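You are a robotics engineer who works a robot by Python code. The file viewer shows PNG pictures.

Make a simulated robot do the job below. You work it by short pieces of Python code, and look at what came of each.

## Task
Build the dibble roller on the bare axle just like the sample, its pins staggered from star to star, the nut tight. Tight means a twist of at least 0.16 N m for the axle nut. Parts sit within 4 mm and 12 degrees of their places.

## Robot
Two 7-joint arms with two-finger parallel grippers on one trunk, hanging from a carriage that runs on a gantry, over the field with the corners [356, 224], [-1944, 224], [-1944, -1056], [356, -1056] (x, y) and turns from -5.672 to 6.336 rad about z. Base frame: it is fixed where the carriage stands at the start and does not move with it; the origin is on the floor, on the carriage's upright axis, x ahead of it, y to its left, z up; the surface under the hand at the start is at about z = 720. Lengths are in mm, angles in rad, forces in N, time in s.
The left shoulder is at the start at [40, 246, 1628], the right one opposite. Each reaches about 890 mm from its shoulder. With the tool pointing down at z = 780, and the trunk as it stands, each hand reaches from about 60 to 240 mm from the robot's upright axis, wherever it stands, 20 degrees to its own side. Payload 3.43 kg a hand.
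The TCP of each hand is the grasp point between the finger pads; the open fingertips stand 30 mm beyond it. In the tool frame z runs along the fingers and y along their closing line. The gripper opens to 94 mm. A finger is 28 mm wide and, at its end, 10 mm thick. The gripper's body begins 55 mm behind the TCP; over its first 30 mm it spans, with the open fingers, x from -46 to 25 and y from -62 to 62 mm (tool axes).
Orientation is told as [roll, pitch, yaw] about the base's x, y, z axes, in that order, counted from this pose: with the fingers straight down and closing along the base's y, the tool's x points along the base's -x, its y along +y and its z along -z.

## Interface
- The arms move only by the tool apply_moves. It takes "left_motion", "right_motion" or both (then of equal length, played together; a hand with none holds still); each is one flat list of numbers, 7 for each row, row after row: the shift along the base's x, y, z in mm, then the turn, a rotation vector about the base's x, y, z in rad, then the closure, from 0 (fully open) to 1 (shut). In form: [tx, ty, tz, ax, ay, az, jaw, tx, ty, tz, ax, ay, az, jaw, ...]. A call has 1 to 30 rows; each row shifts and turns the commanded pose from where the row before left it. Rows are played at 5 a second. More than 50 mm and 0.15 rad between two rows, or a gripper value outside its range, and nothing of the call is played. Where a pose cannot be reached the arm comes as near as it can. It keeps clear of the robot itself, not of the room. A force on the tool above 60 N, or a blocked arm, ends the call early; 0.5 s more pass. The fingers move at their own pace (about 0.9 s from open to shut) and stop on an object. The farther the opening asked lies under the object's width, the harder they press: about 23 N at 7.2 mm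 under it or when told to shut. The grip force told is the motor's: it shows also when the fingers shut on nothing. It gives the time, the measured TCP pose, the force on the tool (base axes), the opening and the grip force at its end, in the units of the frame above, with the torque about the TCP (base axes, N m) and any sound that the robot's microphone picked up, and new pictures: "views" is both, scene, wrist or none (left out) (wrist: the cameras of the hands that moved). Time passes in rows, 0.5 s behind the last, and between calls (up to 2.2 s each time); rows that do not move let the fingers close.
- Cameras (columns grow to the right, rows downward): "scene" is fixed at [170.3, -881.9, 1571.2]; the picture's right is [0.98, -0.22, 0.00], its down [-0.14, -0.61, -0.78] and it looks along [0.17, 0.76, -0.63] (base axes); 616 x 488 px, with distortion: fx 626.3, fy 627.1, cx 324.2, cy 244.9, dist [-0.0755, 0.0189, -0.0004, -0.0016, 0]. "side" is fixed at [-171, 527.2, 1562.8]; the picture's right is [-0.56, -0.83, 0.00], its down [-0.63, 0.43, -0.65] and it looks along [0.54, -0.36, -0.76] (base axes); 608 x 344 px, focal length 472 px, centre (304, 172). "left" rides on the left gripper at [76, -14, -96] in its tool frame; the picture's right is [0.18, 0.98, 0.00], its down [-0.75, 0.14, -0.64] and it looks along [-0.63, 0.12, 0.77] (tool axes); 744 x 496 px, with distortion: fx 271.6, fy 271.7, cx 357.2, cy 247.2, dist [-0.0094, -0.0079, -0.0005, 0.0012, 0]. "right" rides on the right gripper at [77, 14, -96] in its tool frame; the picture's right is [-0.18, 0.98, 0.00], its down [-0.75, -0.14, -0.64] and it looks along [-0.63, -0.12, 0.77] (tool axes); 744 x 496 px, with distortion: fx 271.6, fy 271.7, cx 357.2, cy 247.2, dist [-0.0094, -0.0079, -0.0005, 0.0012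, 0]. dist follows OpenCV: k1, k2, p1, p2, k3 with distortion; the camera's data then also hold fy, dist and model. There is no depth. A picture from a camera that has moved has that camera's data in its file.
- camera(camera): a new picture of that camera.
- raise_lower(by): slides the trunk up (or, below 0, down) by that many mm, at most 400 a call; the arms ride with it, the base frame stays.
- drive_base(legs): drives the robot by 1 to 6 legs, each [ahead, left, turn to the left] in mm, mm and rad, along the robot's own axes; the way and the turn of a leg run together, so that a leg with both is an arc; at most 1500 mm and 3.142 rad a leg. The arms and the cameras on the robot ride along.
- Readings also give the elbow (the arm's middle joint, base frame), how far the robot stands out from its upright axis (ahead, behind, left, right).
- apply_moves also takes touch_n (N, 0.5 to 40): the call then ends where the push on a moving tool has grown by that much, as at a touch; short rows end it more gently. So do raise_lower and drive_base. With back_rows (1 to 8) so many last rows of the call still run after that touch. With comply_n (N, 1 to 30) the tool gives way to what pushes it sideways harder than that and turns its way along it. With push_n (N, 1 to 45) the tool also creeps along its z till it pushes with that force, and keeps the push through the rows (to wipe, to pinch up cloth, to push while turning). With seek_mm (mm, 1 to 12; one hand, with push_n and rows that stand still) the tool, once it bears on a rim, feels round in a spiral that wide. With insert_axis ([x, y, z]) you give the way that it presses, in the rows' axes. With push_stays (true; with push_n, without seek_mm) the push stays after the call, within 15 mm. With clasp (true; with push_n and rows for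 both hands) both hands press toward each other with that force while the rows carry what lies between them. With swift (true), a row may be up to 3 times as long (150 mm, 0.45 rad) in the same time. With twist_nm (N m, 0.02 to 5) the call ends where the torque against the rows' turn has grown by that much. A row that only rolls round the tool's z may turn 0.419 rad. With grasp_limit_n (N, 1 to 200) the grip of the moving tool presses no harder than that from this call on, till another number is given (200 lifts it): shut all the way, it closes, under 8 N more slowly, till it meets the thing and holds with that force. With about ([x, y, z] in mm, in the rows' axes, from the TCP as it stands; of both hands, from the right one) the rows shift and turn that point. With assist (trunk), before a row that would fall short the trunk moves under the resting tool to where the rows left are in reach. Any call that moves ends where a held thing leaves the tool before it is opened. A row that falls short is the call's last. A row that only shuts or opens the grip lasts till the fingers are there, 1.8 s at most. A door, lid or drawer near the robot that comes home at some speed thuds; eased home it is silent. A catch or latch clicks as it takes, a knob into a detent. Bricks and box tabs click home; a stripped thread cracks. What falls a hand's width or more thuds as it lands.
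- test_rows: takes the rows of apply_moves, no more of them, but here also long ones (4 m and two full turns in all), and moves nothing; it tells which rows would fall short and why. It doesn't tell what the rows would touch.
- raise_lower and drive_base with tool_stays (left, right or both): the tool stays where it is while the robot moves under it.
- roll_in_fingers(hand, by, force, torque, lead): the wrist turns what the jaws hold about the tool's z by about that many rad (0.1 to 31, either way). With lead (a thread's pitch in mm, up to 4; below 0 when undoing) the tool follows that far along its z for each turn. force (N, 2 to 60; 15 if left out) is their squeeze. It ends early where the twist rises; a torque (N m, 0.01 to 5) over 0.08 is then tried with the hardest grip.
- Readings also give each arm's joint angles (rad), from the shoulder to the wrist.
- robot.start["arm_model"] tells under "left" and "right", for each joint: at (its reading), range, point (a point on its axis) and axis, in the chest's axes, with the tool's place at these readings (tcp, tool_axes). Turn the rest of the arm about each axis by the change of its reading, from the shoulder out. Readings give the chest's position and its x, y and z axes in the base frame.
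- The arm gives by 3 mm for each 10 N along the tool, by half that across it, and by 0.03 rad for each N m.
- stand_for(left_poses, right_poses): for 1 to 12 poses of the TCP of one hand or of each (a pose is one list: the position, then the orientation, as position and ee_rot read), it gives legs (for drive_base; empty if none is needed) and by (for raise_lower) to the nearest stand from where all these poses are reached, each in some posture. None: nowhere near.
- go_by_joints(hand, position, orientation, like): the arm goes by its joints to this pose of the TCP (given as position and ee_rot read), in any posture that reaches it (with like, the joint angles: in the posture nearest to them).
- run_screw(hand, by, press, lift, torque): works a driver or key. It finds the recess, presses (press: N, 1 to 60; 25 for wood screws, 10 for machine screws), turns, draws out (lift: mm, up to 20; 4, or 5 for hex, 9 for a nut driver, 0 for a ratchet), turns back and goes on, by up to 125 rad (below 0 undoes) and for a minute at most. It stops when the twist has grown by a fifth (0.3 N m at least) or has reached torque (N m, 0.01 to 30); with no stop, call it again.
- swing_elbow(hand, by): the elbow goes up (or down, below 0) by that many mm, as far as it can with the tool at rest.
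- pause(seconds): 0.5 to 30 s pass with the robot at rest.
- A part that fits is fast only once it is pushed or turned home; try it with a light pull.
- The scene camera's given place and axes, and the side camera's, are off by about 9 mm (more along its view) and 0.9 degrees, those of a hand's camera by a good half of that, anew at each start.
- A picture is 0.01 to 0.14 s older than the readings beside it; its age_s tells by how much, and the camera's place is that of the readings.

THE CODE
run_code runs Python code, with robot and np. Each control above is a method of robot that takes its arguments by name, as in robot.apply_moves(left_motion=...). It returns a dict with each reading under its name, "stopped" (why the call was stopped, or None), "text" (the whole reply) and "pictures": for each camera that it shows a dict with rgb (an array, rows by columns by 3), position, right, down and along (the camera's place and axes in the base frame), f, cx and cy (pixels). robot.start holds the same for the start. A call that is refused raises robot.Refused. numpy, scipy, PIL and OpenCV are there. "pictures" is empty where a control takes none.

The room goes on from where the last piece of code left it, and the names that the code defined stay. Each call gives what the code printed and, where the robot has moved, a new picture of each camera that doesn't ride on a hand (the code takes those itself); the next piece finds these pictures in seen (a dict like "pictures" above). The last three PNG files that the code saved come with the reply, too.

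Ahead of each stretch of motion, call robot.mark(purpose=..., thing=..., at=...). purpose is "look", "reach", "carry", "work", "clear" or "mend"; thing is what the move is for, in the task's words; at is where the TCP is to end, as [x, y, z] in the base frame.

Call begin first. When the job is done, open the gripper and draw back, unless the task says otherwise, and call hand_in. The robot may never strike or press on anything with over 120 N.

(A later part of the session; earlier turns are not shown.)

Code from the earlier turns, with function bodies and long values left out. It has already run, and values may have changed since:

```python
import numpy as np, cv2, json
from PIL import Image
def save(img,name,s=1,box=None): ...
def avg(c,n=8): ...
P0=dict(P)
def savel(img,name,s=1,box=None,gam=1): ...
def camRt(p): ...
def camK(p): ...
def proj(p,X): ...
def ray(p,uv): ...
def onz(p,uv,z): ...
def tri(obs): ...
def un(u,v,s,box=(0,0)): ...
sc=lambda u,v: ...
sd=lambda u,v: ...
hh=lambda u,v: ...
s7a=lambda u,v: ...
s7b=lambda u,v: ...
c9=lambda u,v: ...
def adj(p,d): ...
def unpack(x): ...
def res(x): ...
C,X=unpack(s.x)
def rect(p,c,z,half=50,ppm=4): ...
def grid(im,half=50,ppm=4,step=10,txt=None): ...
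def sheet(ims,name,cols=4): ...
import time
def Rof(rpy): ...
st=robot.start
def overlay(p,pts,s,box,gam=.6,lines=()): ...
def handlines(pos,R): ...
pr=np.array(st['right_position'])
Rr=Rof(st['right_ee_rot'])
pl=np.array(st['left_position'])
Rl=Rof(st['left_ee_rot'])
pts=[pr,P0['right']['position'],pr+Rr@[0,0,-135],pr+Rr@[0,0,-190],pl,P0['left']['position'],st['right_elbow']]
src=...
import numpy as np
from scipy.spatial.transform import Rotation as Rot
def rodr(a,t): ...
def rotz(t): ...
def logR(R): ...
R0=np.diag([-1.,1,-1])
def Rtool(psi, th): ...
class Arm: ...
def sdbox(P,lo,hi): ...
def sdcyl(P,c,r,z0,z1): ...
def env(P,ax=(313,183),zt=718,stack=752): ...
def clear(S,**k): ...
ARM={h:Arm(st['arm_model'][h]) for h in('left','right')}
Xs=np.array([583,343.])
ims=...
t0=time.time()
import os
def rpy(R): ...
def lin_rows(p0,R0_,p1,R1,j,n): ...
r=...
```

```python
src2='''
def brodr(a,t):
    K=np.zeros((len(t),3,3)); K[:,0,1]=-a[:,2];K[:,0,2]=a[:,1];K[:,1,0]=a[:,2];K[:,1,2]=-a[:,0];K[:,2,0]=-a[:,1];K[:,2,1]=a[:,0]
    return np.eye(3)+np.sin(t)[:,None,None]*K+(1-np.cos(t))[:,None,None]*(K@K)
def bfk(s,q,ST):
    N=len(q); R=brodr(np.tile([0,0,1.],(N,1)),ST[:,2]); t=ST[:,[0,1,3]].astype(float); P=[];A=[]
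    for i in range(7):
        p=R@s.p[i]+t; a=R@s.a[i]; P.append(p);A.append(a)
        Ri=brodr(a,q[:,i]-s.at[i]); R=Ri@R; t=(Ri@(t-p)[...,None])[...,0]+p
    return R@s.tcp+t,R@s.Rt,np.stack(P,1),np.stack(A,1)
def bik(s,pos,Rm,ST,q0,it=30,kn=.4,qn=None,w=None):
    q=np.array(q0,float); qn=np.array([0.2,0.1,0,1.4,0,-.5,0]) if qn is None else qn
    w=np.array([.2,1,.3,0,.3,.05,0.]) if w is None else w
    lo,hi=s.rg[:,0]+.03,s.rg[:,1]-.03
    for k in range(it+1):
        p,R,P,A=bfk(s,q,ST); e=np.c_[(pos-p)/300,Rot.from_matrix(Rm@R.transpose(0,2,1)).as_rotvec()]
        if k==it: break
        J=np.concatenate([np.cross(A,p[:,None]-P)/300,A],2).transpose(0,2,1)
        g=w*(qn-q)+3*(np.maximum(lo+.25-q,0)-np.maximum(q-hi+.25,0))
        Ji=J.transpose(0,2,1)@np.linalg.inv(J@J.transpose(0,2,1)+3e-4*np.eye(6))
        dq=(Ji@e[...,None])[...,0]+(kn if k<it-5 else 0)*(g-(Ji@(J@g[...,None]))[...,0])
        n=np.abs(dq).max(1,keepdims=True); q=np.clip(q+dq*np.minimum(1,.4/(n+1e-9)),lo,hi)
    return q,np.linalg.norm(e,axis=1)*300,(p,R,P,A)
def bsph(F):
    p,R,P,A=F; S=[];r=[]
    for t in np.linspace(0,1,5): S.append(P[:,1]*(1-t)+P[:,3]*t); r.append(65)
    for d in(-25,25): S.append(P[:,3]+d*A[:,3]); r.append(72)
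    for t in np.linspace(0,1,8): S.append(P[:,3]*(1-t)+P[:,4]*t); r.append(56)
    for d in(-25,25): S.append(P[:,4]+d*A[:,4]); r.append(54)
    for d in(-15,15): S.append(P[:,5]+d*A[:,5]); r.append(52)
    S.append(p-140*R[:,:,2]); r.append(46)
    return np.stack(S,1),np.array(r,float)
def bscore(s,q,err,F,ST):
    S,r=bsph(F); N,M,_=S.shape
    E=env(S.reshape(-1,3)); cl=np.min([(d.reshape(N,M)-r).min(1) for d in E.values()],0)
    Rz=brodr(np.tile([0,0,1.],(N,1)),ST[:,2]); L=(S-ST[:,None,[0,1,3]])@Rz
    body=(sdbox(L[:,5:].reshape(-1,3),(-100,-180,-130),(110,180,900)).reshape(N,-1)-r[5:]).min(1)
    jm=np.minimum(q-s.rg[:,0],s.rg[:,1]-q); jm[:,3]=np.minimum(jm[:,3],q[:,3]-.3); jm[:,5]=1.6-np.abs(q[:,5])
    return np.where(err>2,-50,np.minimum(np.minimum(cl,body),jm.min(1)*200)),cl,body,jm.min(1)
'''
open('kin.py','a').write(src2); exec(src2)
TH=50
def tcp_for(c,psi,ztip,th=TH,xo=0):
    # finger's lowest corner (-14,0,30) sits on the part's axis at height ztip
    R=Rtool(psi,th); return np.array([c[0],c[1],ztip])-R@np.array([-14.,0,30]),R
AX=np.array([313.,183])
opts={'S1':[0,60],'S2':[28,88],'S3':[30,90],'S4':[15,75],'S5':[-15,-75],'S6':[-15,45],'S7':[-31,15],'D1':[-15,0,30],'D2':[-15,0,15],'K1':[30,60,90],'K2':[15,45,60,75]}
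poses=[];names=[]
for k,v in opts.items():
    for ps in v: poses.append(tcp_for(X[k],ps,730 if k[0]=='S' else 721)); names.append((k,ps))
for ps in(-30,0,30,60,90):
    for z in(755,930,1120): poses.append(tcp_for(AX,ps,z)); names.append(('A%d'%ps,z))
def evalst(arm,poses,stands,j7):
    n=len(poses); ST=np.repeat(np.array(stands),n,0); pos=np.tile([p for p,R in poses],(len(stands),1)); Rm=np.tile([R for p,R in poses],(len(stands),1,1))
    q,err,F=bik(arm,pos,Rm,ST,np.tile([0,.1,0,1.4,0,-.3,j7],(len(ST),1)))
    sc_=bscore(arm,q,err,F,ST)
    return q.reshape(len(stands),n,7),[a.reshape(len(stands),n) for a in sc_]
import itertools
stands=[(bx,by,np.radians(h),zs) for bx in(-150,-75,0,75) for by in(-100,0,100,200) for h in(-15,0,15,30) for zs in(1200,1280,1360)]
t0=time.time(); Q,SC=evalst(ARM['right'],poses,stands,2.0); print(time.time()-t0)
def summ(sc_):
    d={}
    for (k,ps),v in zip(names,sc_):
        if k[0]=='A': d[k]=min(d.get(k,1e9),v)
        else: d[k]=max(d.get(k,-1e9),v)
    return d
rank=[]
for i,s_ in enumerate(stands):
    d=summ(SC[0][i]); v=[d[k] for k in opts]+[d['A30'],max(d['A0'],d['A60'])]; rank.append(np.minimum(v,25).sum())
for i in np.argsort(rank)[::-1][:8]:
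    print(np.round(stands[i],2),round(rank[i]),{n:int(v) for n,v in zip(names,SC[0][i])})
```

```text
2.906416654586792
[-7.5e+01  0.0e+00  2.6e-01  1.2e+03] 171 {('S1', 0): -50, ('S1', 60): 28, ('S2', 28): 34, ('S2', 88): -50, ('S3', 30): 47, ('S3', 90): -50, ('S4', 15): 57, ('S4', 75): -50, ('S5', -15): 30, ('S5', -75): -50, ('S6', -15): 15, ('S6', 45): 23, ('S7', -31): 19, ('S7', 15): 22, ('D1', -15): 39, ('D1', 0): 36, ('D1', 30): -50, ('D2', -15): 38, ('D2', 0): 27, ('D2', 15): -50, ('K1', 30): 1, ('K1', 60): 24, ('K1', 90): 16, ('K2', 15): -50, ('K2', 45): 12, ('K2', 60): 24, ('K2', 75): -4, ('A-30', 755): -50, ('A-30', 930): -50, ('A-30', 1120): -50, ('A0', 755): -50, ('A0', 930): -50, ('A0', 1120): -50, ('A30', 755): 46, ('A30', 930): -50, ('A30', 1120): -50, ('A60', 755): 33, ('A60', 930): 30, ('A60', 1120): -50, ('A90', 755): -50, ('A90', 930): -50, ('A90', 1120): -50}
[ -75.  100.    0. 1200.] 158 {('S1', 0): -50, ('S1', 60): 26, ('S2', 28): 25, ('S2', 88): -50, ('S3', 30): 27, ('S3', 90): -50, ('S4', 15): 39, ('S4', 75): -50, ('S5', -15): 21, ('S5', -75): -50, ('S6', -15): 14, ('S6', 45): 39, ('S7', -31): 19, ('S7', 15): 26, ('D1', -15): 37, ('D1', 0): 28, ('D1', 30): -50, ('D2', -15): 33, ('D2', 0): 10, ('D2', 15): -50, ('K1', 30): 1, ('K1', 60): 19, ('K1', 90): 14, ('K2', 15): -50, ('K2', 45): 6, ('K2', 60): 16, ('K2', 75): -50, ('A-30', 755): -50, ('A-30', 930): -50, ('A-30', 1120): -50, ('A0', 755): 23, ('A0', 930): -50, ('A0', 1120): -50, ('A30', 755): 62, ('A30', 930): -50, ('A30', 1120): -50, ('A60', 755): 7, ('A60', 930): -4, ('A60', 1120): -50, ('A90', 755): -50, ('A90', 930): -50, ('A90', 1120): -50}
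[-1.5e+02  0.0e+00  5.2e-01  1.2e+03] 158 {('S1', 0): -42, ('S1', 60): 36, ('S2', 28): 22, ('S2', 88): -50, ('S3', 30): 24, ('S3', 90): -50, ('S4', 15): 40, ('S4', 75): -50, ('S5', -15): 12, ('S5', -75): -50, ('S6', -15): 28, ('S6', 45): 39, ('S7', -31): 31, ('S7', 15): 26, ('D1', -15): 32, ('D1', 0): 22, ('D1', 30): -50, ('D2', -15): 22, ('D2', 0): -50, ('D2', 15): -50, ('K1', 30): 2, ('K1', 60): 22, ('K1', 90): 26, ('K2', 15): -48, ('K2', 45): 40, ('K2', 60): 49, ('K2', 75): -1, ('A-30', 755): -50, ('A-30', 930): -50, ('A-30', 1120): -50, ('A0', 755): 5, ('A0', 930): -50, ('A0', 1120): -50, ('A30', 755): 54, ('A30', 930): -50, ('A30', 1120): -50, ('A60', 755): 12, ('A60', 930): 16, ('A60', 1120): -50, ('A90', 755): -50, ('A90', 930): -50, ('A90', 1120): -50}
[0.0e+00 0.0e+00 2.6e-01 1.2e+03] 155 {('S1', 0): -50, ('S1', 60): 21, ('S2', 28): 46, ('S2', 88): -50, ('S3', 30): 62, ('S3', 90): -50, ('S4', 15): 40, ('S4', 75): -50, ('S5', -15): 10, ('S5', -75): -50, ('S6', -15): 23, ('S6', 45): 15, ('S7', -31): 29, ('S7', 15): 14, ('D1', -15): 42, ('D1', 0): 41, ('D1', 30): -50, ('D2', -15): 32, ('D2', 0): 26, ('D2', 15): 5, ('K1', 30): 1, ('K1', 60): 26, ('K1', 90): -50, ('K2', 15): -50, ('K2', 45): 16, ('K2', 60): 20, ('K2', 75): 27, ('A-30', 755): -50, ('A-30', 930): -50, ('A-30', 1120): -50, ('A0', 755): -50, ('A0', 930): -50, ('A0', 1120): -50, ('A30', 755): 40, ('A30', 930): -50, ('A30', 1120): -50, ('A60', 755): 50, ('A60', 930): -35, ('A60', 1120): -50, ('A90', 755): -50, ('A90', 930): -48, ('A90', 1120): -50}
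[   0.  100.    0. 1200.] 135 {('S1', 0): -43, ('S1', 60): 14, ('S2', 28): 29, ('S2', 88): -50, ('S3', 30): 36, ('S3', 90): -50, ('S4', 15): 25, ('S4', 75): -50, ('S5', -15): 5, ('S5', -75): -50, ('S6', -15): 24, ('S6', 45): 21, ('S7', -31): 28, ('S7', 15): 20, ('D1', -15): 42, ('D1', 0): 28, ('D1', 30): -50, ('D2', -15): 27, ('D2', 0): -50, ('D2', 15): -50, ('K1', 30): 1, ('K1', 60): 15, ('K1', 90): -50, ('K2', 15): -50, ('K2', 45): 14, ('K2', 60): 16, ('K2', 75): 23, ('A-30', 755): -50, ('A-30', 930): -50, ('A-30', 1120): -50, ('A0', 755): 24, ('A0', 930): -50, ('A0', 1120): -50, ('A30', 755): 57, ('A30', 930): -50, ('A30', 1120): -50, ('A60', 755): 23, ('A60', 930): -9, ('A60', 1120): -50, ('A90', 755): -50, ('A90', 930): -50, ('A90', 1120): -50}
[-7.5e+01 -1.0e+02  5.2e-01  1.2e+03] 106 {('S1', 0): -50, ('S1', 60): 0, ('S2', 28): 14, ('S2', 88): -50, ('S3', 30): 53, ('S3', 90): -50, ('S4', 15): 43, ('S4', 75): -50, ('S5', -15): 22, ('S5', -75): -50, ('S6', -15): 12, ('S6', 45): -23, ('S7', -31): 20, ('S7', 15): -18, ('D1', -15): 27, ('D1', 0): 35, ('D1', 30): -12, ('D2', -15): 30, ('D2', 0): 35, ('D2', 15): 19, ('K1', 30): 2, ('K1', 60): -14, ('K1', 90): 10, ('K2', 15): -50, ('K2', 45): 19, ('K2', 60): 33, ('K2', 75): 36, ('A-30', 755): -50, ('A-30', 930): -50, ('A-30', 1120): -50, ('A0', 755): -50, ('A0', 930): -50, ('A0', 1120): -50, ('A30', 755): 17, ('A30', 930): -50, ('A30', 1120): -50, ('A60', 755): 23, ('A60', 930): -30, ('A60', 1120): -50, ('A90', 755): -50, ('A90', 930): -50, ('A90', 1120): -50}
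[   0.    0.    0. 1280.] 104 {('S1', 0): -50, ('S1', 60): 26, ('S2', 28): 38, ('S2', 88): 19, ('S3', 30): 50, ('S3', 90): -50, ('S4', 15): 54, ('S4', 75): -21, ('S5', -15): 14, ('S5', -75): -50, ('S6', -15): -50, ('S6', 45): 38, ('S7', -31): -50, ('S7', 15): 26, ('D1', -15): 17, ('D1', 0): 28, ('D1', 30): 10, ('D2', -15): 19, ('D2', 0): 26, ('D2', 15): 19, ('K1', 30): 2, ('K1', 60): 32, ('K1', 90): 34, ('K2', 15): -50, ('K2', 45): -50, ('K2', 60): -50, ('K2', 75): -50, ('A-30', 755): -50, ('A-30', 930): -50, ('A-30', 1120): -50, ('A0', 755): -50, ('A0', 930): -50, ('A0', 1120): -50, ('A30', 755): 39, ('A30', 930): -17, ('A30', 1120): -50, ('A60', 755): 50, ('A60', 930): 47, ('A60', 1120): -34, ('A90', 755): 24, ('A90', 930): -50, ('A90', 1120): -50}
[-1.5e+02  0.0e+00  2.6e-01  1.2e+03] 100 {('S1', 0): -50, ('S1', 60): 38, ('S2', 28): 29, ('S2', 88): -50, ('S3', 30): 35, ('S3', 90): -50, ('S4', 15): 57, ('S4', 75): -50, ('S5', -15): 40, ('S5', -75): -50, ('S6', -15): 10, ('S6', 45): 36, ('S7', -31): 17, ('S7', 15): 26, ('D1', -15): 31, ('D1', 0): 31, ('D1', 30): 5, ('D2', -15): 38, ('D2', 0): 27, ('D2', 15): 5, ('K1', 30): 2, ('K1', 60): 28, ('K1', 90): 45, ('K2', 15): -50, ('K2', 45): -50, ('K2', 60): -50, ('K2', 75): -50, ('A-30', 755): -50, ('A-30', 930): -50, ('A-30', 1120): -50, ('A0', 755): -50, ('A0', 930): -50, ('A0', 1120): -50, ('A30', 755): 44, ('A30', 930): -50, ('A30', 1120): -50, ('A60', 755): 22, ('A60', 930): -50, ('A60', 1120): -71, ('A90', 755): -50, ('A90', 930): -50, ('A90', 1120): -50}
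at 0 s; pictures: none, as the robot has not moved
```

```python
np.set_printoptions(linewidth=200,suppress=True,precision=2)
for s_ in [(-75,0,.26,1200),(-75,0,.26,1300),(-75,0,.26,1550),(0,0,0,1280),(-150,0,.5,1200)]:
    print(s_)
    for ps in (30,60):
        q=np.array([0,.1,0,1.4,0,-.3,2.])
        for z in (755,850,940,1030,1120):
            p,R=tcp_for(AX,ps,z); q,e=ARM['right'].ik(p,R,s_,q,it=60)
            print(ps,z,q,round(e,1),ARM['right'].fk(q,s_)[2][3].round(0),clear(ARM['right'].spheres(q,s_)))
```

```text
(-75, 0, 0.26, 1200)
30 755 [-0.19 -0.16 -0.87  1.82  0.86 -0.72  2.68] 0.0 [ -34. -163.  871.] (np.float64(48.77735471940862), 'axle')
30 850 [-0.1  -0.27 -0.96  1.99  1.25 -0.84  2.28] 0.0 [ -17. -119.  881.] (np.float64(48.779094388939356), 'axle')
30 940 [-0.05 -0.37 -0.99  2.11  1.44 -0.85  2.01] 40.8 [ -8. -84. 893.] (np.float64(52.502877163273524), 'axle')
30 1030 [ 0.03 -0.37 -1.01  2.2   1.44 -0.88  1.98] 115.8 [ 13. -79. 894.] (np.float64(54.07719612582032), 'axle')
30 1120 [ 0.2  -0.37 -0.98  2.22  1.44 -0.98  2.02] 189.7 [ 64. -66. 903.] (np.float64(40.707956026120044), 'axle')
60 755 [-0.28 -0.19 -0.41  1.93 -0.22 -0.95  2.82] 0.0 [ -56. -170.  875.] (np.float64(48.776987935132084), 'axle')
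60 850 [-0.24 -0.24 -0.48  2.13 -0.14 -1.21  2.8 ] 0.0 [ -46. -149.  877.] (np.float64(48.7758399493849), 'axle')
60 940 [-0.05 -0.21 -0.63  2.25  0.16 -1.48  2.73] 0.0 [  13. -139.  872.] (np.float64(48.777675965531216), 'axle')
60 1030 [ 0.29 -0.16 -0.75  2.3   0.42 -1.76  2.78] 0.0 [ 121. -126.  889.] (np.float64(48.475487074663846), 'white')
60 1120 [ 0.45 -0.37 -0.61  2.28  0.13 -1.98  2.95] 5.7 [142. -53. 932.] (np.float64(111.15395843731889), 'axle')
(-75, 0, 0.26, 1300)
30 755 [-0.27 -0.23 -0.66  1.56  0.55 -0.46  2.82] 0.0 [ -59. -151.  980.] (np.float64(48.77905113436027), 'axle')
30 850 [-0.19 -0.16 -0.86  1.81  0.85 -0.71  2.7 ] 0.0 [ -35. -164.  971.] (np.float64(48.777350142328714), 'axle')
30 940 [-0.1  -0.24 -0.97  1.97  1.22 -0.84  2.34] 0.0 [ -13. -129.  977.] (np.float64(48.77837708554475), 'axle')
30 1030 [-0.05 -0.37 -0.98  2.09  1.44 -0.85  2.02] 32.5 [ -9. -85. 993.] (np.float64(53.56627882102349), 'axle')
30 1120 [ 0.02 -0.37 -1.01  2.19  1.44 -0.87  1.98] 107.5 [ 10. -79. 994.] (np.float64(73.36617672332564), 'axle')
60 755 [-0.25 -0.17 -0.36  1.65 -0.24 -0.68  2.8 ] 0.0 [ -44. -178.  971.] (np.float64(48.77767801566233), 'axle')
60 850 [-0.28 -0.19 -0.41  1.92 -0.22 -0.93  2.82] 0.0 [ -55. -170.  975.] (np.float64(48.77703725702706), 'axle')
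60 940 [-0.25 -0.23 -0.47  2.11 -0.15 -1.18  2.81] 0.0 [ -48. -152.  977.] (np.float64(48.775933106668646), 'axle')
60 1030 [-0.08 -0.22 -0.61  2.24  0.12 -1.45  2.73] 0.0 [   2. -139.  972.] (np.float64(56.00223272714038), 'axle')
60 1120 [ 0.25 -0.16 -0.75  2.3   0.4  -1.73  2.77] 0.0 [ 110. -129.  985.] (np.float64(110.82923446603834), 'white')
(-75, 0, 0.26, 1550)
30 755 [ 0.36 -0.37  0.24  0.06  0.03  0.64  2.57] 156.2 [ 133.  -79. 1263.] (np.float64(40.293371205310066), 'axle')
30 850 [ 0.34 -0.37 -0.15  0.06  0.12  0.47  2.97] 87.2 [ 125.  -70. 1265.] (np.float64(43.14930506413678), 'axle')
30 940 [ 0.38 -0.37 -0.16  0.06  0.08  0.51  2.97] 182.2 [ 136.  -67. 1271.] (np.float64(18.37115142504058), 'axle')
30 1030 [ 0.44 -0.37 -0.16  0.06  0.02  0.55  2.97] 279.7 [ 150.  -63. 1279.] (np.float64(-8.700406356327036), 'axle')
30 1120 [-0.04 -0.33  1.33  0.06 -1.44  0.12  1.18] 448.8 [   2. -150. 1220.] (np.float64(183.70583180250648), 'table')
60 755 [ 0.19 -0.16 -0.6   0.46 -0.13  0.15  2.97] 42.0 [  94. -137. 1229.] (np.float64(65.87241975822795), 'axle')
60 850 [-0.04 -0.17 -0.33  0.98 -0.23 -0.21  2.76] 0.0 [  27. -159. 1217.] (np.float64(48.778713594936406), 'axle')
60 940 [-0.19 -0.16 -0.34  1.42 -0.24 -0.5   2.78] 0.0 [ -24. -175. 1218.] (np.float64(48.777994185827254), 'axle')
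60 1030 [-0.27 -0.17 -0.37  1.72 -0.24 -0.75  2.81] 0.0 [ -49. -177. 1222.] (np.float64(56.00128472878825), 'axle')
60 1120 [-0.28 -0.2  -0.42  1.96 -0.21 -0.99  2.83] 0.0 [ -55. -167. 1225.] (np.float64(114.0488053156329), 'axle')
(0, 0, 0, 1280)
30 755 [-0.35 -0.2  -0.95  1.58  0.61 -0.47  2.74] 0.0 [ -57. -154.  967.] (np.float64(48.7795678477443), 'axle')
30 850 [-0.32 -0.2  -1.11  1.82  0.89 -0.66  2.54] 0.0 [ -48. -150.  966.] (np.float64(48.77963611726959), 'axle')
30 940 [-0.29 -0.33 -1.22  1.97  1.22 -0.74  2.18] 0.0 [ -38. -107.  979.] (np.float64(48.7834453633307), 'axle')
30 1030 [-0.19 -0.37 -1.32  2.1   1.44 -0.79  2.01] 48.7 [ -9. -95. 979.] (np.float64(59.44994946201187), 'axle')
30 1120 [-0.15 -0.37 -1.36  2.22  1.44 -0.78  1.97] 126.4 [ -0. -95. 978.] (np.float64(82.9114039655775), 'axle')
60 755 [-0.32 -0.13 -0.66  1.69 -0.16 -0.72  2.75] 0.0 [ -42. -184.  956.] (np.float64(48.77829674414711), 'axle')
60 850 [-0.33 -0.13 -0.75  1.94 -0.08 -0.97  2.75] 0.0 [ -46. -181.  957.] (np.float64(48.77845016557983), 'axle')
60 940 [-0.23 -0.13 -0.88  2.12  0.08 -1.22  2.75] 0.0 [ -16. -178.  951.] (np.float64(48.77911446717698), 'axle')
60 1030 [ 0.03 -0.14 -1.04  2.23  0.32 -1.49  2.78] 0.0 [  67. -172.  949.] (np.float64(56.00196477830326), 'axle')
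60 1120 [ 0.36 -0.22 -1.11  2.27  0.53 -1.78  2.84] 0.0 [ 168. -146.  981.] (np.float64(102.95359379181801), 'white')
(-150, 0, 0.5, 1200)
30 755 [-0.16 -0.13 -0.56  1.88  0.78 -0.78  2.73] 0.0 [ -49. -156.  866.] (np.float64(48.776602268917685), 'axle')
30 850 [-0.01 -0.19 -0.67  2.05  1.23 -0.93  2.31] 0.0 [ -20. -113.  871.] (np.float64(48.7766895055738), 'axle')
30 940 [ 0.06 -0.37 -0.63  2.16  1.44 -0.91  1.92] 34.6 [-26. -53. 893.] (np.float64(49.75932187383371), 'axle')
30 1030 [ 0.14 -0.37 -0.64  2.23  1.44 -0.93  1.89] 108.4 [ -4. -41. 898.] (np.float64(46.922430177796926), 'axle')
30 1120 [ 0.28 -0.37 -0.62  2.24  1.44 -0.98  1.88] 179.8 [ 34. -21. 910.] (np.float64(36.58724807446484), 'axle')
60 755 [-0.21 -0.26 -0.02  1.94 -0.44 -0.97  2.92] 0.0 [ -72. -137.  874.] (np.float64(48.77252980352732), 'axle')
60 850 [-0.15 -0.37 -0.01  2.14 -0.52 -1.24  2.97] 2.8 [-70. -96. 883.] (np.float64(48.40986268903892), 'axle')
60 940 [ 0.04 -0.27 -0.36  2.26  0.65 -1.53  2.21] 0.0 [ -8. -89. 877.] (np.float64(48.77475379876532), 'axle')
60 1030 [ 0.28 -0.15 -0.38  2.33  0.41 -1.79  2.62] 0.0 [ 78. -85. 888.] (np.float64(55.997655236341004), 'axle')
60 1120 [ 0.43 -0.37 -0.19  2.32 -0.03 -1.98  2.86] 28.2 [ 80.  -9. 927.] (np.float64(97.54184827145684), 'axle')
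at 0 s; pictures: none, as the robot has not moved
```

```python
def Rtool2(psi,th,top=True):
    return rotz(np.radians(psi))@rodr((0,1,0),-np.radians(th))@(rotz(np.pi) if top else np.eye(3))@R0
def tcp_for(c,psi,ztip,th=50,top=True):
    R=Rtool2(psi,th,top); return np.array([c[0],c[1],ztip])-R@np.array([-14. if top else 14.,0,30]),R
def bscore(s,q,err,F,ST):
    S,r=bsph(F); N,M,_=S.shape
    E=env(S.reshape(-1,3)); cl=np.min([(d.reshape(N,M)-r).min(1) for d in E.values()],0)
    Rz=brodr(np.tile([0,0,1.],(N,1)),ST[:,2]); L=(S-ST[:,None,[0,1,3]])@Rz
    body=(sdbox(L[:,5:].reshape(-1,3),(-100,-180,-130),(110,180,900)).reshape(N,-1)-r[5:]).min(1)
    jm=np.minimum(q-s.rg[:,0],s.rg[:,1]-q); jm[:,3]=np.minimum(jm[:,3],q[:,3]-.3)
    jm[:,5]=np.minimum(jm[:,5],1.75+q[:,5]*np.cos(q[:,6]))
    return np.where(err>2,-50,np.minimum(np.minimum(cl,body),jm.min(1)*200)),cl,body,jm.min(1)
def study(hand,opts,axps,stands,j7,th,top,need,show=4):
    global names
    poses=[];names=[]
    for k,v in opts.items():
        for ps in v: poses.append(tcp_for(X[k],ps,730 if k[0]=='S' else 721,th,top)); names.append((k,ps))
    for ps in axps:
        for z in(755,930,1110): poses.append(tcp_for(AX,ps,z,th,top)); names.append(('A%d'%ps,z))
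    Q,SC=evalst(ARM[hand],poses,stands,j7); rank=[]
    for i in range(len(stands)):
        d=summ(SC[0][i]); v=[d[k] for k in opts]+[2*max(d['A%d'%a] for a in g) for g in need]; rank.append(np.minimum(v,30).sum())
    for i in np.argsort(rank)[::-1][:show]:
        print(hand,top,np.round(stands[i],2),round(rank[i]),' '.join('%s/%d:%d'%(*n,v) for n,v in zip(names,SC[0][i])))
    return Q,SC,rank
stands=[(bx,by,np.radians(h),zs) for bx in(-150,-75,0,75) for by in(-100,0,100,200) for h in(-30,-15,0,15,30) for zs in(1250,1320,1390)]
o1=study('right',opts,(-30,0,30,60,90),stands,0,45,False,[(30,),(0,60)])
ow={k:[-90,-60,-30,0,30] for k in['W1','W2','W3','W4','W5','W6']}
o2=study('left',ow,(-90,-60,-30,0),stands,0,45,False,[(-90,-60,-30,0)])
o3=study('left',ow,(-90,-60,-30,0),stands,-2,50,True,[(-90,-60,-30,0)])
stands2=[(bx,by,np.radians(h),zs) for bx in(100,200,300) for by in(-400,-300,-200,-100) for h in(45,60,75,90) for zs in(1250,1320,1390)]
o4=study('left',{**opts,**{k:[0,30,60] for k in ow}},(-30,0,30,60),stands2,-2,50,True,[(30,),(0,60)])
```

```text
S4/15:67 S4/75:20 S5/-15:65 S5/-75:-50 S6/-15:75 S6/45:46 S7/-31:86 S7/15:21 D1/-15:76 D1/0:87 D1/30:11 D2/-15:77 D2/0:64 D2/15:18 K1/30:-5 K1/60:60 K1/90:82 K2/15:-19 K2/45:53 K2/60:-6 K2/75:-50 A-30/755:-50 A-30/930:-50 A-30/1110:-50 A0/755:39 A0/930:-50 A0/1110:-50 A30/755:53 A30/930:44 A30/1110:8 A60/755:53 A60/930:53 A60/1110:5 A90/755:53 A90/930:43 A90/1110:29
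right False [   0.  100.    0. 1320.] 356 S1/0:-35 S1/60:67 S2/28:85 S2/88:46 S3/30:91 S3/90:44 S4/15:56 S4/75:14 S5/-15:56 S5/-75:6 S6/-15:54 S6/45:45 S7/-31:62 S7/15:22 D1/-15:65 D1/0:84 D1/30:11 D2/-15:74 D2/0:63 D2/15:21 K1/30:-6 K1/60:59 K1/90:73 K2/15:-50 K2/45:29 K2/60:2 K2/75:-50 A-30/755:-50 A-30/930:-50 A-30/1110:-50 A0/755:31 A0/930:-50 A0/1110:-50 A30/755:53 A30/930:7 A30/1110:13 A60/755:53 A60/930:53 A60/1110:5 A90/755:53 A90/930:46 A90/1110:38
right False [ -75.  100.    0. 1320.] 310 S1/0:-29 S1/60:51 S2/28:80 S2/88:46 S3/30:88 S3/90:46 S4/15:86 S4/75:13 S5/-15:75 S5/-75:-50 S6/-15:45 S6/45:6 S7/-31:59 S7/15:29 D1/-15:67 D1/0:83 D1/30:10 D2/-15:75 D2/0:63 D2/15:16 K1/30:-5 K1/60:59 K1/90:19 K2/15:-50 K2/45:-50 K2/60:-50 K2/75:-50 A-30/755:-50 A-30/930:-50 A-30/1110:-50 A0/755:33 A0/930:-50 A0/1110:-50 A30/755:53 A30/930:53 A30/1110:39 A60/755:53 A60/930:53 A60/1110:30 A90/755:53 A90/930:44 A90/1110:38
right False [-150.      0.      0.52 1320.  ] 310 S1/0:-34 S1/60:96 S2/28:93 S2/88:49 S3/30:88 S3/90:47 S4/15:66 S4/75:15 S5/-15:55 S5/-75:-50 S6/-15:81 S6/45:48 S7/-31:96 S7/15:19 D1/-15:74 D1/0:84 D1/30:7 D2/-15:68 D2/0:62 D2/15:12 K1/30:-4 K1/60:60 K1/90:71 K2/15:-50 K2/45:-50 K2/60:-50 K2/75:-50 A-30/755:-50 A-30/930:-50 A-30/1110:-50 A0/755:38 A0/930:-50 A0/1110:-50 A30/755:53 A30/930:48 A30/1110:26 A60/755:53 A60/930:53 A60/1110:34 A90/755:53 A90/930:46 A90/1110:27
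left False [  75.   -100.      0.52 1320.  ] 210 W1/-90:34 W1/-60:55 W1/-30:89 W1/0:60 W1/30:55 W2/-90:19 W2/-60:39 W2/-30:79 W2/0:87 W2/30:87 W3/-90:-50 W3/-60:36 W3/-30:78 W3/0:87 W3/30:49 W4/-90:8 W4/-60:-11 W4/-30:54 W4/0:87 W4/30:87 W5/-90:-49 W5/-60:-65 W5/-30:-10 W5/0:83 W5/30:87 W6/-90:-50 W6/-60:-50 W6/-30:-3 W6/0:87 W6/30:82 A-90/755:27 A-90/930:20 A-90/1110:11 A-60/755:44 A-60/930:32 A-60/1110:19 A-30/755:53 A-30/930:38 A-30/1110:-50 A0/755:53 A0/930:11 A0/1110:-50
left False [  75.   -100.      0.52 1250.  ] 210 W1/-90:31 W1/-60:49 W1/-30:72 W1/0:42 W1/30:42 W2/-90:17 W2/-60:35 W2/-30:58 W2/0:87 W2/30:75 W3/-90:18 W3/-60:34 W3/-30:56 W3/0:87 W3/30:49 W4/-90:-17 W4/-60:-12 W4/-30:48 W4/0:87 W4/30:87 W5/-90:-53 W5/-60:-76 W5/-30:-15 W5/0:78 W5/30:87 W6/-90:-50 W6/-60:-16 W6/-30:1 W6/0:87 W6/30:85 A-90/755:25 A-90/930:16 A-90/1110:10 A-60/755:40 A-60/930:27 A-60/1110:16 A-30/755:53 A-30/930:7 A-30/1110:-50 A0/755:53 A0/930:-50 A0/1110:-50
left False [  75.   -100.      0.52 1390.  ] 210 W1/-90:35 W1/-60:72 W1/-30:89 W1/0:84 W1/30:65 W2/-90:-50 W2/-60:41 W2/-30:87 W2/0:87 W2/30:87 W3/-90:20 W3/-60:36 W3/-30:87 W3/0:87 W3/30:49 W4/-90:-9 W4/-60:5 W4/-30:65 W4/0:87 W4/30:87 W5/-90:-50 W5/-60:-33 W5/-30:-7 W5/0:82 W5/30:87 W6/-90:-50 W6/-60:-50 W6/-30:-50 W6/0:68 W6/30:79 A-90/755:24 A-90/930:24 A-90/1110:14 A-60/755:49 A-60/930:37 A-60/1110:24 A-30/755:53 A-30/930:53 A-30/1110:-50 A0/755:53 A0/930:47 A0/1110:-50
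left False [   0.   -100.      0.52 1320.  ] 210 W1/-90:33 W1/-60:54 W1/-30:89 W1/0:92 W1/30:58 W2/-90:11 W2/-60:37 W2/-30:82 W2/0:87 W2/30:87 W3/-90:36 W3/-60:32 W3/-30:84 W3/0:87 W3/30:49 W4/-90:13 W4/-60:-11 W4/-30:59 W4/0:87 W4/30:87 W5/-90:-50 W5/-60:-36 W5/-30:-9 W5/0:83 W5/30:87 W6/-90:-50 W6/-60:-50 W6/-30:-50 W6/0:87 W6/30:84 A-90/755:24 A-90/930:25 A-90/1110:20 A-60/755:44 A-60/930:33 A-60/1110:23 A-30/755:53 A-30/930:46 A-30/1110:23 A0/755:53 A0/930:45 A0/1110:-50
left True [-150.   -100.      0.26 1250.  ] 210 W1/-90:-50 W1/-60:26 W1/-30:32 W1/0:16 W1/30:-50 W2/-90:25 W2/-60:13 W2/-30:39 W2/0:43 W2/30:29 W3/-90:16 W3/-60:22 W3/-30:38 W3/0:44 W3/30:39 W4/-90:-50 W4/-60:5 W4/-30:34 W4/0:47 W4/30:43 W5/-90:-50 W5/-60:-44 W5/-30:-20 W5/0:48 W5/30:48 W6/-90:-50 W6/-60:-50 W6/-30:-50 W6/0:43 W6/30:49 A-90/755:27 A-90/930:33 A-90/1110:20 A-60/755:27 A-60/930:33 A-60/1110:20 A-30/755:47 A-30/930:45 A-30/1110:21 A0/755:39 A0/930:52 A0/1110:-50
left True [-150.    100.      0.52 1250.  ] 210 W1/-90:26 W1/-60:34 W1/-30:30 W1/0:22 W1/30:-50 W2/-90:-3 W2/-60:3 W2/-30:35 W2/0:28 W2/30:12 W3/-90:34 W3/-60:12 W3/-30:39 W3/0:38 W3/30:37 W4/-90:-4 W4/-60:-33 W4/-30:33 W4/0:37 W4/30:32 W5/-90:-66 W5/-60:-95 W5/-30:-36 W5/0:39 W5/30:33 W6/-90:-50 W6/-60:-50 W6/-30:-15 W6/0:45 W6/30:39 A-90/755:38 A-90/930:24 A-90/1110:4 A-60/755:39 A-60/930:22 A-60/1110:-25 A-30/755:41 A-30/930:63 A-30/1110:-18 A0/755:39 A0/930:63 A0/1110:42
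left True [-150.   -100.     -0.26 1390.  ] 210 W1/-90:7 W1/-60:20 W1/-30:30 W1/0:37 W1/30:44 W2/-90:32 W2/-60:32 W2/-30:40 W2/0:51 W2/30:59 W3/-90:-50 W3/-60:38 W3/-30:42 W3/0:51 W3/30:54 W4/-90:-50 W4/-60:28 W4/-30:46 W4/0:54 W4/30:76 W5/-90:-50 W5/-60:-50 W5/-30:8 W5/0:64 W5/30:76 W6/-90:-50 W6/-60:-50 W6/-30:-50 W6/0:13 W6/30:71 A-90/755:20 A-90/930:-50 A-90/1110:18 A-60/755:27 A-60/930:49 A-60/1110:37 A-30/755:39 A-30/930:63 A-30/1110:13 A0/755:44 A0/930:50 A0/1110:-50
left True [-150.   -100.     -0.52 1320.  ] 210 W1/-90:5 W1/-60:19 W1/-30:31 W1/0:41 W1/30:38 W2/-90:30 W2/-60:22 W2/-30:30 W2/0:40 W2/30:59 W3/-90:39 W3/-60:40 W3/-30:53 W3/0:67 W3/30:54 W4/-90:7 W4/-60:21 W4/-30:42 W4/0:50 W4/30:68 W5/-90:-50 W5/-60:-43 W5/-30:7 W5/0:44 W5/30:55 W6/-90:-50 W6/-60:-50 W6/-30:24 W6/0:76 W6/30:76 A-90/755:19 A-90/930:11 A-90/1110:-50 A-60/755:33 A-60/930:49 A-60/1110:23 A-30/755:54 A-30/930:42 A-30/1110:-50 A0/755:59 A0/930:10 A0/1110:-50
left True [ 200.   -400.      0.79 1250.  ] 397 S1/0:-45 S1/60:45 S2/28:36 S2/88:-50 S3/30:34 S3/90:-50 S4/15:30 S4/75:-50 S5/-15:-50 S5/-75:-50 S6/-15:40 S6/45:40 S7/-31:37 S7/15:26 D1/-15:32 D1/0:28 D1/30:5 D2/-15:17 D2/0:9 D2/15:-50 K1/30:1 K1/60:41 K1/90:38 K2/15:-43 K2/45:48 K2/60:52 K2/75:31 W1/0:32 W1/30:47 W1/60:34 W2/0:31 W2/30:49 W2/60:49 W3/0:32 W3/30:46 W3/60:-1 W4/0:-6 W4/30:43 W4/60:48 W5/0:-50 W5/30:3 W5/60:48 W6/0:-50 W6/30:-50 W6/60:-56 A-30/755:9 A-30/930:23 A-30/1110:-50 A0/755:43 A0/930:39 A0/1110:23 A30/755:54 A30/930:50 A30/1110:16 A60/755:38 A60/930:43 A60/1110:14
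left True [ 300.   -400.      1.05 1250.  ] 387 S1/0:-45 S1/60:43 S2/28:36 S2/88:-50 S3/30:37 S3/90:-50 S4/15:29 S4/75:-50 S5/-15:-50 S5/-75:-50 S6/-15:37 S6/45:31 S7/-31:34 S7/15:26 D1/-15:27 D1/0:25 D1/30:4 D2/-15:10 D2/0:7 D2/15:-50 K1/30:1 K1/60:39 K1/90:37 K2/15:-34 K2/45:46 K2/60:50 K2/75:47 W1/0:20 W1/30:44 W1/60:41 W2/0:29 W2/30:41 W2/60:48 W3/0:33 W3/30:41 W3/60:-1 W4/0:-50 W4/30:39 W4/60:46 W5/0:-50 W5/30:-50 W5/60:45 W6/0:-50 W6/30:-50 W6/60:-50 A-30/755:15 A-30/930:21 A-30/1110:-50 A0/755:31 A0/930:34 A0/1110:18 A30/755:52 A30/930:46 A30/1110:19 A60/755:42 A60/930:2 A60/1110:-50
left True [ 100.   -400.      0.79 1250.  ] 384 S1/0:-45 S1/60:53 S2/28:40 S2/88:22 S3/30:35 S3/90:-50 S4/15:30 S4/75:-50 S5/-15:15 S5/-75:-50 S6/-15:39 S6/45:34 S7/-31:37 S7/15:26 D1/-15:37 D1/0:36 D1/30:12 D2/-15:29 D2/0:23 D2/15:14 K1/30:1 K1/60:47 K1/90:47 K2/15:-50 K2/45:-50 K2/60:-50 K2/75:-50 W1/0:38 W1/30:42 W1/60:25 W2/0:32 W2/30:46 W2/60:46 W3/0:35 W3/30:44 W3/60:-1 W4/0:-50 W4/30:43 W4/60:48 W5/0:-50 W5/30:-19 W5/60:48 W6/0:-50 W6/30:-50 W6/60:-50 A-30/755:20 A-30/930:24 A-30/1110:10 A0/755:43 A0/930:40 A0/1110:20 A30/755:47 A30/930:58 A30/1110:9 A60/755:39 A60/930:63 A60/1110:32
left True [ 200.   -400.      1.05 1250.  ] 384 S1/0:-45 S1/60:49 S2/28:38 S2/88:21 S3/30:35 S3/90:-50 S4/15:32 S4/75:-50 S5/-15:9 S5/-75:-50 S6/-15:38 S6/45:42 S7/-31:36 S7/15:26 D1/-15:34 D1/0:32 D1/30:9 D2/-15:23 D2/0:18 D2/15:9 K1/30:1 K1/60:45 K1/90:43 K2/15:-50 K2/45:-50 K2/60:-50 K2/75:-50 W1/0:29 W1/30:42 W1/60:30 W2/0:31 W2/30:42 W2/60:45 W3/0:32 W3/30:42 W3/60:-1 W4/0:-50 W4/30:40 W4/60:46 W5/0:-50 W5/30:-50 W5/60:44 W6/0:-50 W6/30:-50 W6/60:-50 A-30/755:26 A-30/930:24 A-30/1110:15 A0/755:36 A0/930:37 A0/1110:21 A30/755:47 A30/930:50 A30/1110:17 A60/755:39 A60/930:53 A60/1110:35
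at 0 s; pictures: none, as the robot has not moved
```

```python
stands=[(bx,by,np.radians(h),zs) for bx in(-225,-150,-75,0) for by in(-200,-100,0,100) for h in(-15,0,15,30,45) for zs in(1250,1320,1390)]
o5=study('right',opts,(-30,0,30,60),stands,-2,50,True,[(30,),(0,60)],5)
for i in np.argsort(o5[2])[::-1][:1]:
    for n,q in zip(names,o5[0][i]): print(n,q)
```

```text
right True [-225.    100.      0.52 1250.  ] 347 S1/0:-23 S1/60:40 S2/28:47 S2/88:26 S3/30:44 S3/90:24 S4/15:22 S4/75:19 S5/-15:31 S5/-75:-50 S6/-15:53 S6/45:42 S7/-31:55 S7/15:5 D1/-15:44 D1/0:48 D1/30:-8 D2/-15:41 D2/0:42 D2/15:-8 K1/30:5 K1/60:42 K1/90:31 K2/15:-34 K2/45:-2 K2/60:-50 K2/75:-50 A-30/755:-50 A-30/930:-50 A-30/1110:-50 A0/755:-50 A0/930:39 A0/1110:-50 A30/755:33 A30/930:49 A30/1110:22 A60/755:48 A60/930:49 A60/1110:13
right True [-150.    100.      0.26 1250.  ] 340 S1/0:-23 S1/60:40 S2/28:42 S2/88:24 S3/30:33 S3/90:23 S4/15:-50 S4/75:9 S5/-15:6 S5/-75:-50 S6/-15:52 S6/45:36 S7/-31:52 S7/15:0 D1/-15:36 D1/0:41 D1/30:-12 D2/-15:25 D2/0:37 D2/15:-8 K1/30:5 K1/60:41 K1/90:31 K2/15:-31 K2/45:23 K2/60:-50 K2/75:-50 A-30/755:-50 A-30/930:-50 A-30/1110:-50 A0/755:-50 A0/930:-50 A0/1110:-50 A30/755:27 A30/930:54 A30/1110:20 A60/755:41 A60/930:50 A60/1110:22
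right True [-225.      0.      0.79 1320.  ] 308 S1/0:-31 S1/60:43 S2/28:47 S2/88:33 S3/30:42 S3/90:29 S4/15:28 S4/75:21 S5/-15:42 S5/-75:-50 S6/-15:71 S6/45:47 S7/-31:85 S7/15:12 D1/-15:50 D1/0:51 D1/30:0 D2/-15:48 D2/0:48 D2/15:1 K1/30:5 K1/60:42 K1/90:36 K2/15:-50 K2/45:-50 K2/60:-50 K2/75:-50 A-30/755:-50 A-30/930:-50 A-30/1110:-50 A0/755:26 A0/930:-50 A0/1110:-50 A30/755:35 A30/930:35 A30/1110:29 A60/755:40 A60/930:63 A60/1110:18
right True [-150.    100.      0.26 1320.  ] 296 S1/0:-34 S1/60:39 S2/28:40 S2/88:30 S3/30:33 S3/90:18 S4/15:16 S4/75:15 S5/-15:29 S5/-75:-50 S6/-15:34 S6/45:-16 S7/-31:64 S7/15:17 D1/-15:43 D1/0:43 D1/30:1 D2/-15:38 D2/0:40 D2/15:3 K1/30:5 K1/60:37 K1/90:33 K2/15:-50 K2/45:-50 K2/60:-50 K2/75:-50 A-30/755:-50 A-30/930:-50 A-30/1110:-50 A0/755:22 A0/930:-50 A0/1110:-50 A30/755:30 A30/930:37 A30/1110:31 A60/755:33 A60/930:63 A60/1110:28
right True [-150.    100.      0.52 1390.  ] 291 S1/0:-42 S1/60:41 S2/28:43 S2/88:32 S3/30:38 S3/90:21 S4/15:34 S4/75:17 S5/-15:54 S5/-75:17 S6/-15:26 S6/45:-50 S7/-31:51 S7/15:32 D1/-15:52 D1/0:50 D1/30:20 D2/-15:53 D2/0:51 D2/15:21 K1/30:5 K1/60:38 K1/90:36 K2/15:-50 K2/45:-50 K2/60:-50 K2/75:-50 A-30/755:16 A-30/930:-50 A-30/1110:-50 A0/755:35 A0/930:-50 A0/1110:-50 A30/755:32 A30/930:7 A30/1110:8 A60/755:31 A60/930:49 A60/1110:16
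('S1', 0) [ 0.4   0.14 -0.36  1.08  0.53 -0.74 -2.75]
('S1', 60) [ 0.53  0.48 -0.27  0.88 -0.73 -0.19 -2.8 ]
('S2', 28) [-0.09  0.3   0.09  1.62 -0.27 -0.63 -2.76]
('S2', 88) [ 0.56  0.84 -0.69  0.95 -0.96  0.36 -2.87]
('S3', 30) [-0.35  0.29  0.04  1.87 -0.17 -0.63 -2.78]
('S3', 90) [ 0.09  0.8  -0.21  1.38 -1.04  0.11 -2.88]
('S4', 15) [-0.7   0.29 -0.15  2.11  0.4  -0.57 -2.89]
('S4', 75) [-0.57  0.6   0.27  1.86 -0.9  -0.08 -2.83]
('S5', -15) [-0.72  0.15  0.01  2.08  0.68 -0.64 -2.85]
('S5', -75) [ 0.04 -0.37  0.32  1.69  1.44 -0.35 -2.97]
('S6', -15) [ 0.48  0.24 -0.07  0.89  0.46 -0.67 -2.74]
('S6', 45) [ 0.64  0.63 -0.26  0.55 -0.7  -0.01 -2.79]
('S7', -31) [ 0.42  0.29  0.04  0.93  0.61 -0.73 -2.73]
('S7', 15) [ 0.2   0.49  0.32  1.06 -0.42 -0.45 -2.76]
('D1', -15) [-0.13  0.28 -0.01  1.62  0.57 -0.81 -2.78]
('D1', 0) [-0.22  0.25  0.19  1.68  0.13 -0.7  -2.76]
('D1', 30) [-0.22  0.37  0.43  1.56 -0.61 -0.44 -2.74]
('D2', -15) [-0.43  0.22  0.08  1.87  0.56 -0.75 -2.79]
('D2', 0) [-0.5   0.18  0.3   1.89  0.07 -0.63 -2.75]
('D2', 15) [-0.52  0.22  0.45  1.86 -0.32 -0.5  -2.69]
('K1', 30) [ 0.11  0.26 -0.25  1.45 -0.02 -0.66 -2.78]
('K1', 60) [ 0.24  0.41 -0.15  1.27 -0.68 -0.38 -2.79]
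('K1', 90) [ 0.73  0.6  -0.82  0.8  -0.9   0.26 -2.85]
('K2', 15) [ 0.76  0.03 -0.31  0.47  0.21 -0.42 -2.74]
('K2', 45) [ 0.88  0.2  -0.46  0.29 -0.37 -0.12 -2.78]
('K2', 60) [ 1.03  0.19 -1.84  0.09 -0.06  0.53 -1.65]
('K2', 75) [ 1.03  0.22 -1.93  0.06 -0.    0.79 -1.7 ]
('A-30', 755) [ 0.26 -0.27 -0.5   1.23  1.44 -0.61 -2.97]
('A-30', 930) [ 0.4  -0.37 -0.4   1.8   1.44 -0.55 -2.97]
('A-30', 1110) [ 0.94  0.31 -0.83  2.05 -0.08 -1.98 -1.61]
('A0', 755) [ 0.18  0.24 -0.92  1.62  1.34 -0.98 -2.97]
('A0', 930) [ 0.52  0.63 -0.89  2.14 -0.29 -1.81 -1.49]
('A0', 1110) [ 0.62  0.29 -0.5   2.27 -0.3  -1.98 -1.99]
('A30', 755) [-0.14  0.36 -0.47  1.87  0.32 -0.81 -2.84]
('A30', 930) [ 0.01  0.45 -0.41  2.26  0.19 -1.32 -2.72]
('A30', 1110) [ 0.35  0.   -0.12  2.4  -0.19 -1.89 -2.86]
('A60', 755) [-0.13  0.32 -0.04  1.8  -0.66 -0.6  -2.76]
('A60', 930) [ 0.12  0.52 -0.01  2.15 -1.22 -0.75 -1.97]
('A60', 1110) [ 0.95  1.   -0.52  2.29 -1.4  -0.38 -1.12]
at 0 s; pictures: none, as the robot has not moved
```

```python
def ev(hand,plist,stands,j7,qn=None):
    poses=[tcp_for(c,ps,z,th) for (n,c,ps,z,th) in plist]
    n=len(poses); ST=np.repeat(np.array(stands),n,0); pos=np.tile([p for p,R in poses],(len(stands),1)); Rm=np.tile([R for p,R in poses],(len(stands),1,1))
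    best=None
    for j2 in (0.1,0.6):
        q,err,F=bik(ARM[hand],pos,Rm,ST,np.tile([0,j2,0,1.6,0,-.6,j7],(len(ST),1)),it=25,qn=np.array([0.2,j2,0,1.4,0,-.5,0]))
        s_=bscore(ARM[hand],q,err,F,ST)[0]
        if best is None: best,bq=s_,q
        else: m=s_>best; best=np.where(m,s_,best); bq[m]=q[m]
    return best.reshape(len(stands),n),bq.reshape(len(stands),n,7)
PR=[('S1',X['S1'],58,730,50),('S2',X['S2'],28,730,50),('S3',X['S3'],30,730,50),('S4',X['S4'],70,730,50),('S5',X['S5'],-15,730,50),('S6',X['S6'],42,730,50),('S7',X['S7'],22,730,46),('D1',X['D1'],0,721,50),('D2',X['D2'],0,721,50),('K1',X['K1'],55,721,50),('K2',X['K2'],50,721,50)]+[('A%d_%d'%(ps,z),AX,ps,z,50) for ps in(28,57) for z in(760,940,1112)]
PL=[('W1',X['W1'],-10,721,50)]+[(k,X[k],5,721,50) for k in['W2','W3','W4','W5','W6']]+[('A%d_%d'%(ps,z),AX,ps,z,50) for ps in(-45,-20) for z in(800,950,1105)]
stands=[(bx,by,np.radians(h),zs) for bx in(-230,-190,-150,-110,-70) for by in(-40,10,60,110,160) for h in(5,15,25,35,45) for zs in(1260,1300,1340)]
t0=time.time()
sr,qr=ev('right',PR,stands,-2.5); sl,ql=ev('left',PL,stands,-2.5); sl2,ql2=ev('left',PL,stands,2.5); print(time.time()-t0)
def lrank(s_): return np.minimum(s_[:,:5],30).sum(1)+.3*np.minimum(s_[:,5],30)+np.maximum(np.minimum(s_[:,6:9],30).sum(1),np.minimum(s_[:,9:],30).sum(1))
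wr=np.ones(len(PR)); wr[10]=.3
rank=(np.minimum(sr,35)*wr).sum(1)+np.maximum(lrank(sl),lrank(sl2))
for i in np.argsort(rank)[::-1][:6]:
    print(np.round(stands[i],2),round(rank[i]))
    print('  R',' '.join('%s:%d'%(p[0],v) for p,v in zip(PR,sr[i])))
    print('  L-',' '.join('%s:%d'%(p[0],v) for p,v in zip(PL,sl[i])))
    print('  L+',' '.join('%s:%d'%(p[0],v) for p,v in zip(PL,sl2[i])))
```

```text
11.790876865386963
[-190.     10.      0.61 1340.  ] 747
  R S1:51 S2:85 S3:66 S4:20 S5:66 S6:45 S7:26 D1:68 D2:46 K1:55 K2:-50 A28_760:52 A28_940:50 A28_1112:43 A57_760:55 A57_940:63 A57_1112:34
  L- W1:40 W2:49 W3:51 W4:52 W5:52 W6:-50 A-45_800:44 A-45_950:63 A-45_1105:62 A-20_800:50 A-20_950:63 A-20_1105:65
  L+ W1:40 W2:35 W3:24 W4:38 W5:44 W6:-50 A-45_800:35 A-45_950:-50 A-45_1105:-50 A-20_800:28 A-20_950:9 A-20_1105:-50
[-230.    110.      0.61 1260.  ] 742
  R S1:62 S2:79 S3:85 S4:29 S5:68 S6:53 S7:28 D1:58 D2:42 K1:56 K2:19 A28_760:54 A28_940:36 A28_1112:7 A57_760:63 A57_940:51 A57_1112:25
  L- W1:43 W2:49 W3:54 W4:54 W5:56 W6:-50 A-45_800:52 A-45_950:52 A-45_1105:32 A-20_800:54 A-20_950:51 A-20_1105:-50
  L+ W1:25 W2:28 W3:10 W4:26 W5:30 W6:-50 A-45_800:5 A-45_950:-50 A-45_1105:-50 A-20_800:10 A-20_950:-50 A-20_1105:-50
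[-110.     10.      0.44 1340.  ] 741
  R S1:51 S2:59 S3:47 S4:14 S5:47 S6:43 S7:17 D1:65 D2:46 K1:52 K2:-50 A28_760:41 A28_940:63 A28_1112:35 A57_760:46 A57_940:63 A57_1112:29
  L- W1:30 W2:45 W3:51 W4:54 W5:61 W6:46 A-45_800:50 A-45_950:59 A-45_1105:20 A-20_800:50 A-20_950:63 A-20_1105:15
  L+ W1:48 W2:30 W3:31 W4:30 W5:33 W6:43 A-45_800:19 A-45_950:-50 A-45_1105:-50 A-20_800:30 A-20_950:6 A-20_1105:33
[-150.     10.      0.44 1340.  ] 736
  R S1:48 S2:67 S3:52 S4:15 S5:49 S6:51 S7:20 D1:66 D2:42 K1:52 K2:-50 A28_760:47 A28_940:55 A28_1112:51 A57_760:50 A57_940:63 A57_1112:36
  L- W1:36 W2:48 W3:53 W4:55 W5:60 W6:-50 A-45_800:50 A-45_950:63 A-45_1105:35 A-20_800:52 A-20_950:63 A-20_1105:34
  L+ W1:44 W2:31 W3:32 W4:33 W5:37 W6:-50 A-45_800:28 A-45_950:-50 A-45_1105:-50 A-20_800:31 A-20_950:8 A-20_1105:6
[-150.    110.      0.26 1300.  ] 736
  R S1:48 S2:71 S3:54 S4:22 S5:50 S6:44 S7:21 D1:67 D2:40 K1:53 K2:-50 A28_760:43 A28_940:63 A28_1112:25 A57_760:54 A57_940:63 A57_1112:36
  L- W1:28 W2:37 W3:49 W4:39 W5:36 W6:59 A-45_800:41 A-45_950:54 A-45_1105:-46 A-20_800:50 A-20_950:63 A-20_1105:6
  L+ W1:44 W2:30 W3:27 W4:23 W5:16 W6:36 A-45_800:14 A-45_950:-50 A-45_1105:16 A-20_800:35 A-20_950:43 A-20_1105:33
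[-190.    -40.      0.79 1340.  ] 733
  R S1:55 S2:85 S3:72 S4:17 S5:54 S6:50 S7:25 D1:61 D2:48 K1:56 K2:-50 A28_760:53 A28_940:63 A28_1112:42 A57_760:62 A57_940:63 A57_1112:25
  L- W1:40 W2:48 W3:45 W4:47 W5:39 W6:-50 A-45_800:43 A-45_950:63 A-45_1105:60 A-20_800:47 A-20_950:63 A-20_1105:75
  L+ W1:38 W2:35 W3:15 W4:37 W5:31 W6:-50 A-45_800:14 A-45_950:-50 A-45_1105:-50 A-20_800:24 A-20_950:-50 A-20_1105:-50
at 0 s; pictures: none, as the robot has not moved
```

```python
def to_cur(p,R,stand,cur=(0,0,0,1628.)):
    Rz=rotz(cur[2]-stand[2]); return Rz@(np.array(p)-[stand[0],stand[1],stand[3]])+[cur[0],cur[1],cur[3]],Rz@R
def test_path(hand,wps,state=None,tf=None):
    s_=state or st; p=np.array(s_[hand+'_position']); R=Rof(s_[hand+'_ee_rot']); rows=[]
    for p1,R1 in wps:
        rows+=[*(p1-p),*logR(R1@R.T),0]; p,R=p1,R1
    try: return robot.test_rows(**{hand+'_motion':[float(v) for v in rows]})['text']
    except robot.Refused as e: return 'REFUSED '+str(e)
STD=(-170,20,.52,1333.)
T=lambda c,ps,z,th=50:to_cur(*tcp_for(c,ps,z,th),STD)
def slerp(Ra,Rb,t): return Rot.from_rotvec(logR(Rb@Ra.T)*t).as_matrix()@Ra
def ready_path(hand,goal,psi_end,sgn,n=6,bulge=0,th=50):
    # tilt first (outward), roll the camera round meanwhile
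    p0=np.array(st[hand+'_position']); W=[]
    for i in range(1,n+1):
        t=i/n; tt=min(1,t*1.6); 
        R=rotz(np.radians(psi_end*t))@rodr((0,1,0),-np.radians(th*tt))@rotz(sgn*np.pi*t**1.3)@R0
        W.append((p0+(goal-p0)*t+[0,0,bulge*np.sin(np.pi*t)],R))
    return W
g=T(X['D1'],12,830); rp=ready_path('right',g[0],12-np.degrees(.52),1)
print(g[0],np.abs(rp[-1][1]-g[1]).max())
print(test_path('right',rp))
for k,ps,pa in[('D1',12,29),('K1',55,45),('S1',60,60),('S2',28,30),('S4',70,55),('S5',-15,30),('S6',45,60),('S7',22,23)]:
    print(k,test_path('right',rp+[T(X[k],ps,830),T(X[k],ps,725),T(X[k],ps,830),T(AX-80*np.array([np.cos(np.radians(pa)),np.sin(np.radians(pa))]),pa,1112),T(AX,pa,1112),T(AX,pa,760),T(X['S3'],30,830)]))
g=T(X['W2'],0,880); lp=ready_path('left',g[0],0-np.degrees(.52),-1)
print(g[0],test_path('left',lp))
for k,ps,pa in[('W1',-10,-30),('W2',0,-30),('W3',0,-30),('W5',5,-30),('W5',5,-45)]:
    print(k,test_path('left',lp+[T(X[k],ps,830),T(X[k],ps,725),T(X[k],ps,830),T(AX-80*np.array([np.cos(np.radians(pa)),np.sin(np.radians(pa))]),pa,1105),T(AX,pa,1105),T(AX,pa,800),T(X['W4'],0,830)]))
```

```text
[ 467.98 -387.82 1155.01] 1.1102230246251565e-16
every row is in reach
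D1 every row is in reach
K1 right hand would fall short: row 10 (row 10: joint 4, 5 at its end (1 is at the shoulder); short by 20.0 mm and 0.017 rad; another posture of the arm reaches the last pose; with assist the robot looks for a place from which the rows are in reach)
S1 right hand would fall short: row 10 (row 10: joint 4, 5 at its end (1 is at the shoulder); short by 4.0 mm and 0.0 rad; another posture of the arm reaches the last pose; with assist the robot looks for a place from which the rows are in reach)
S2 right hand would fall short: row 10 (row 10: joint 4 at its end (1 is at the shoulder); short by 17.0 mm and 0.0 rad; another posture of the arm reaches the last pose; with assist the robot looks for a place from which the rows are in reach)
S4 right hand would fall short: row 10 (row 10: joint 4, 5 at its end (1 is at the shoulder); short by 83.0 mm and 0.07 rad; another posture of the arm reaches the last pose; with assist the robot looks for a place from which the rows are in reach)
S5 right hand would fall short: row 10, 11, 12 (row 10: joint 5, 7 at its end (1 is at the shoulder); short by 385.0 mm and 0.768 rad; another posture of the arm reaches the last pose; with assist the robot looks for a place from which the rows are in reach)
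S6 right hand would fall short: row 10 (row 10: joint 4, 5 at its end (1 is at the shoulder); short by 5.0 mm and 0.0 rad; another posture of the arm reaches the last pose; with assist the robot looks for a place from which the rows are in reach)
S7 every row is in reach
[ 473.28   32.33 1205.01] every row is in reach
W1 every row is in reach
W2 every row is in reach
W3 every row is in reach
W5 every row is in reach
W5 every row is in reach
at 0 s; pictures: scene, side
```

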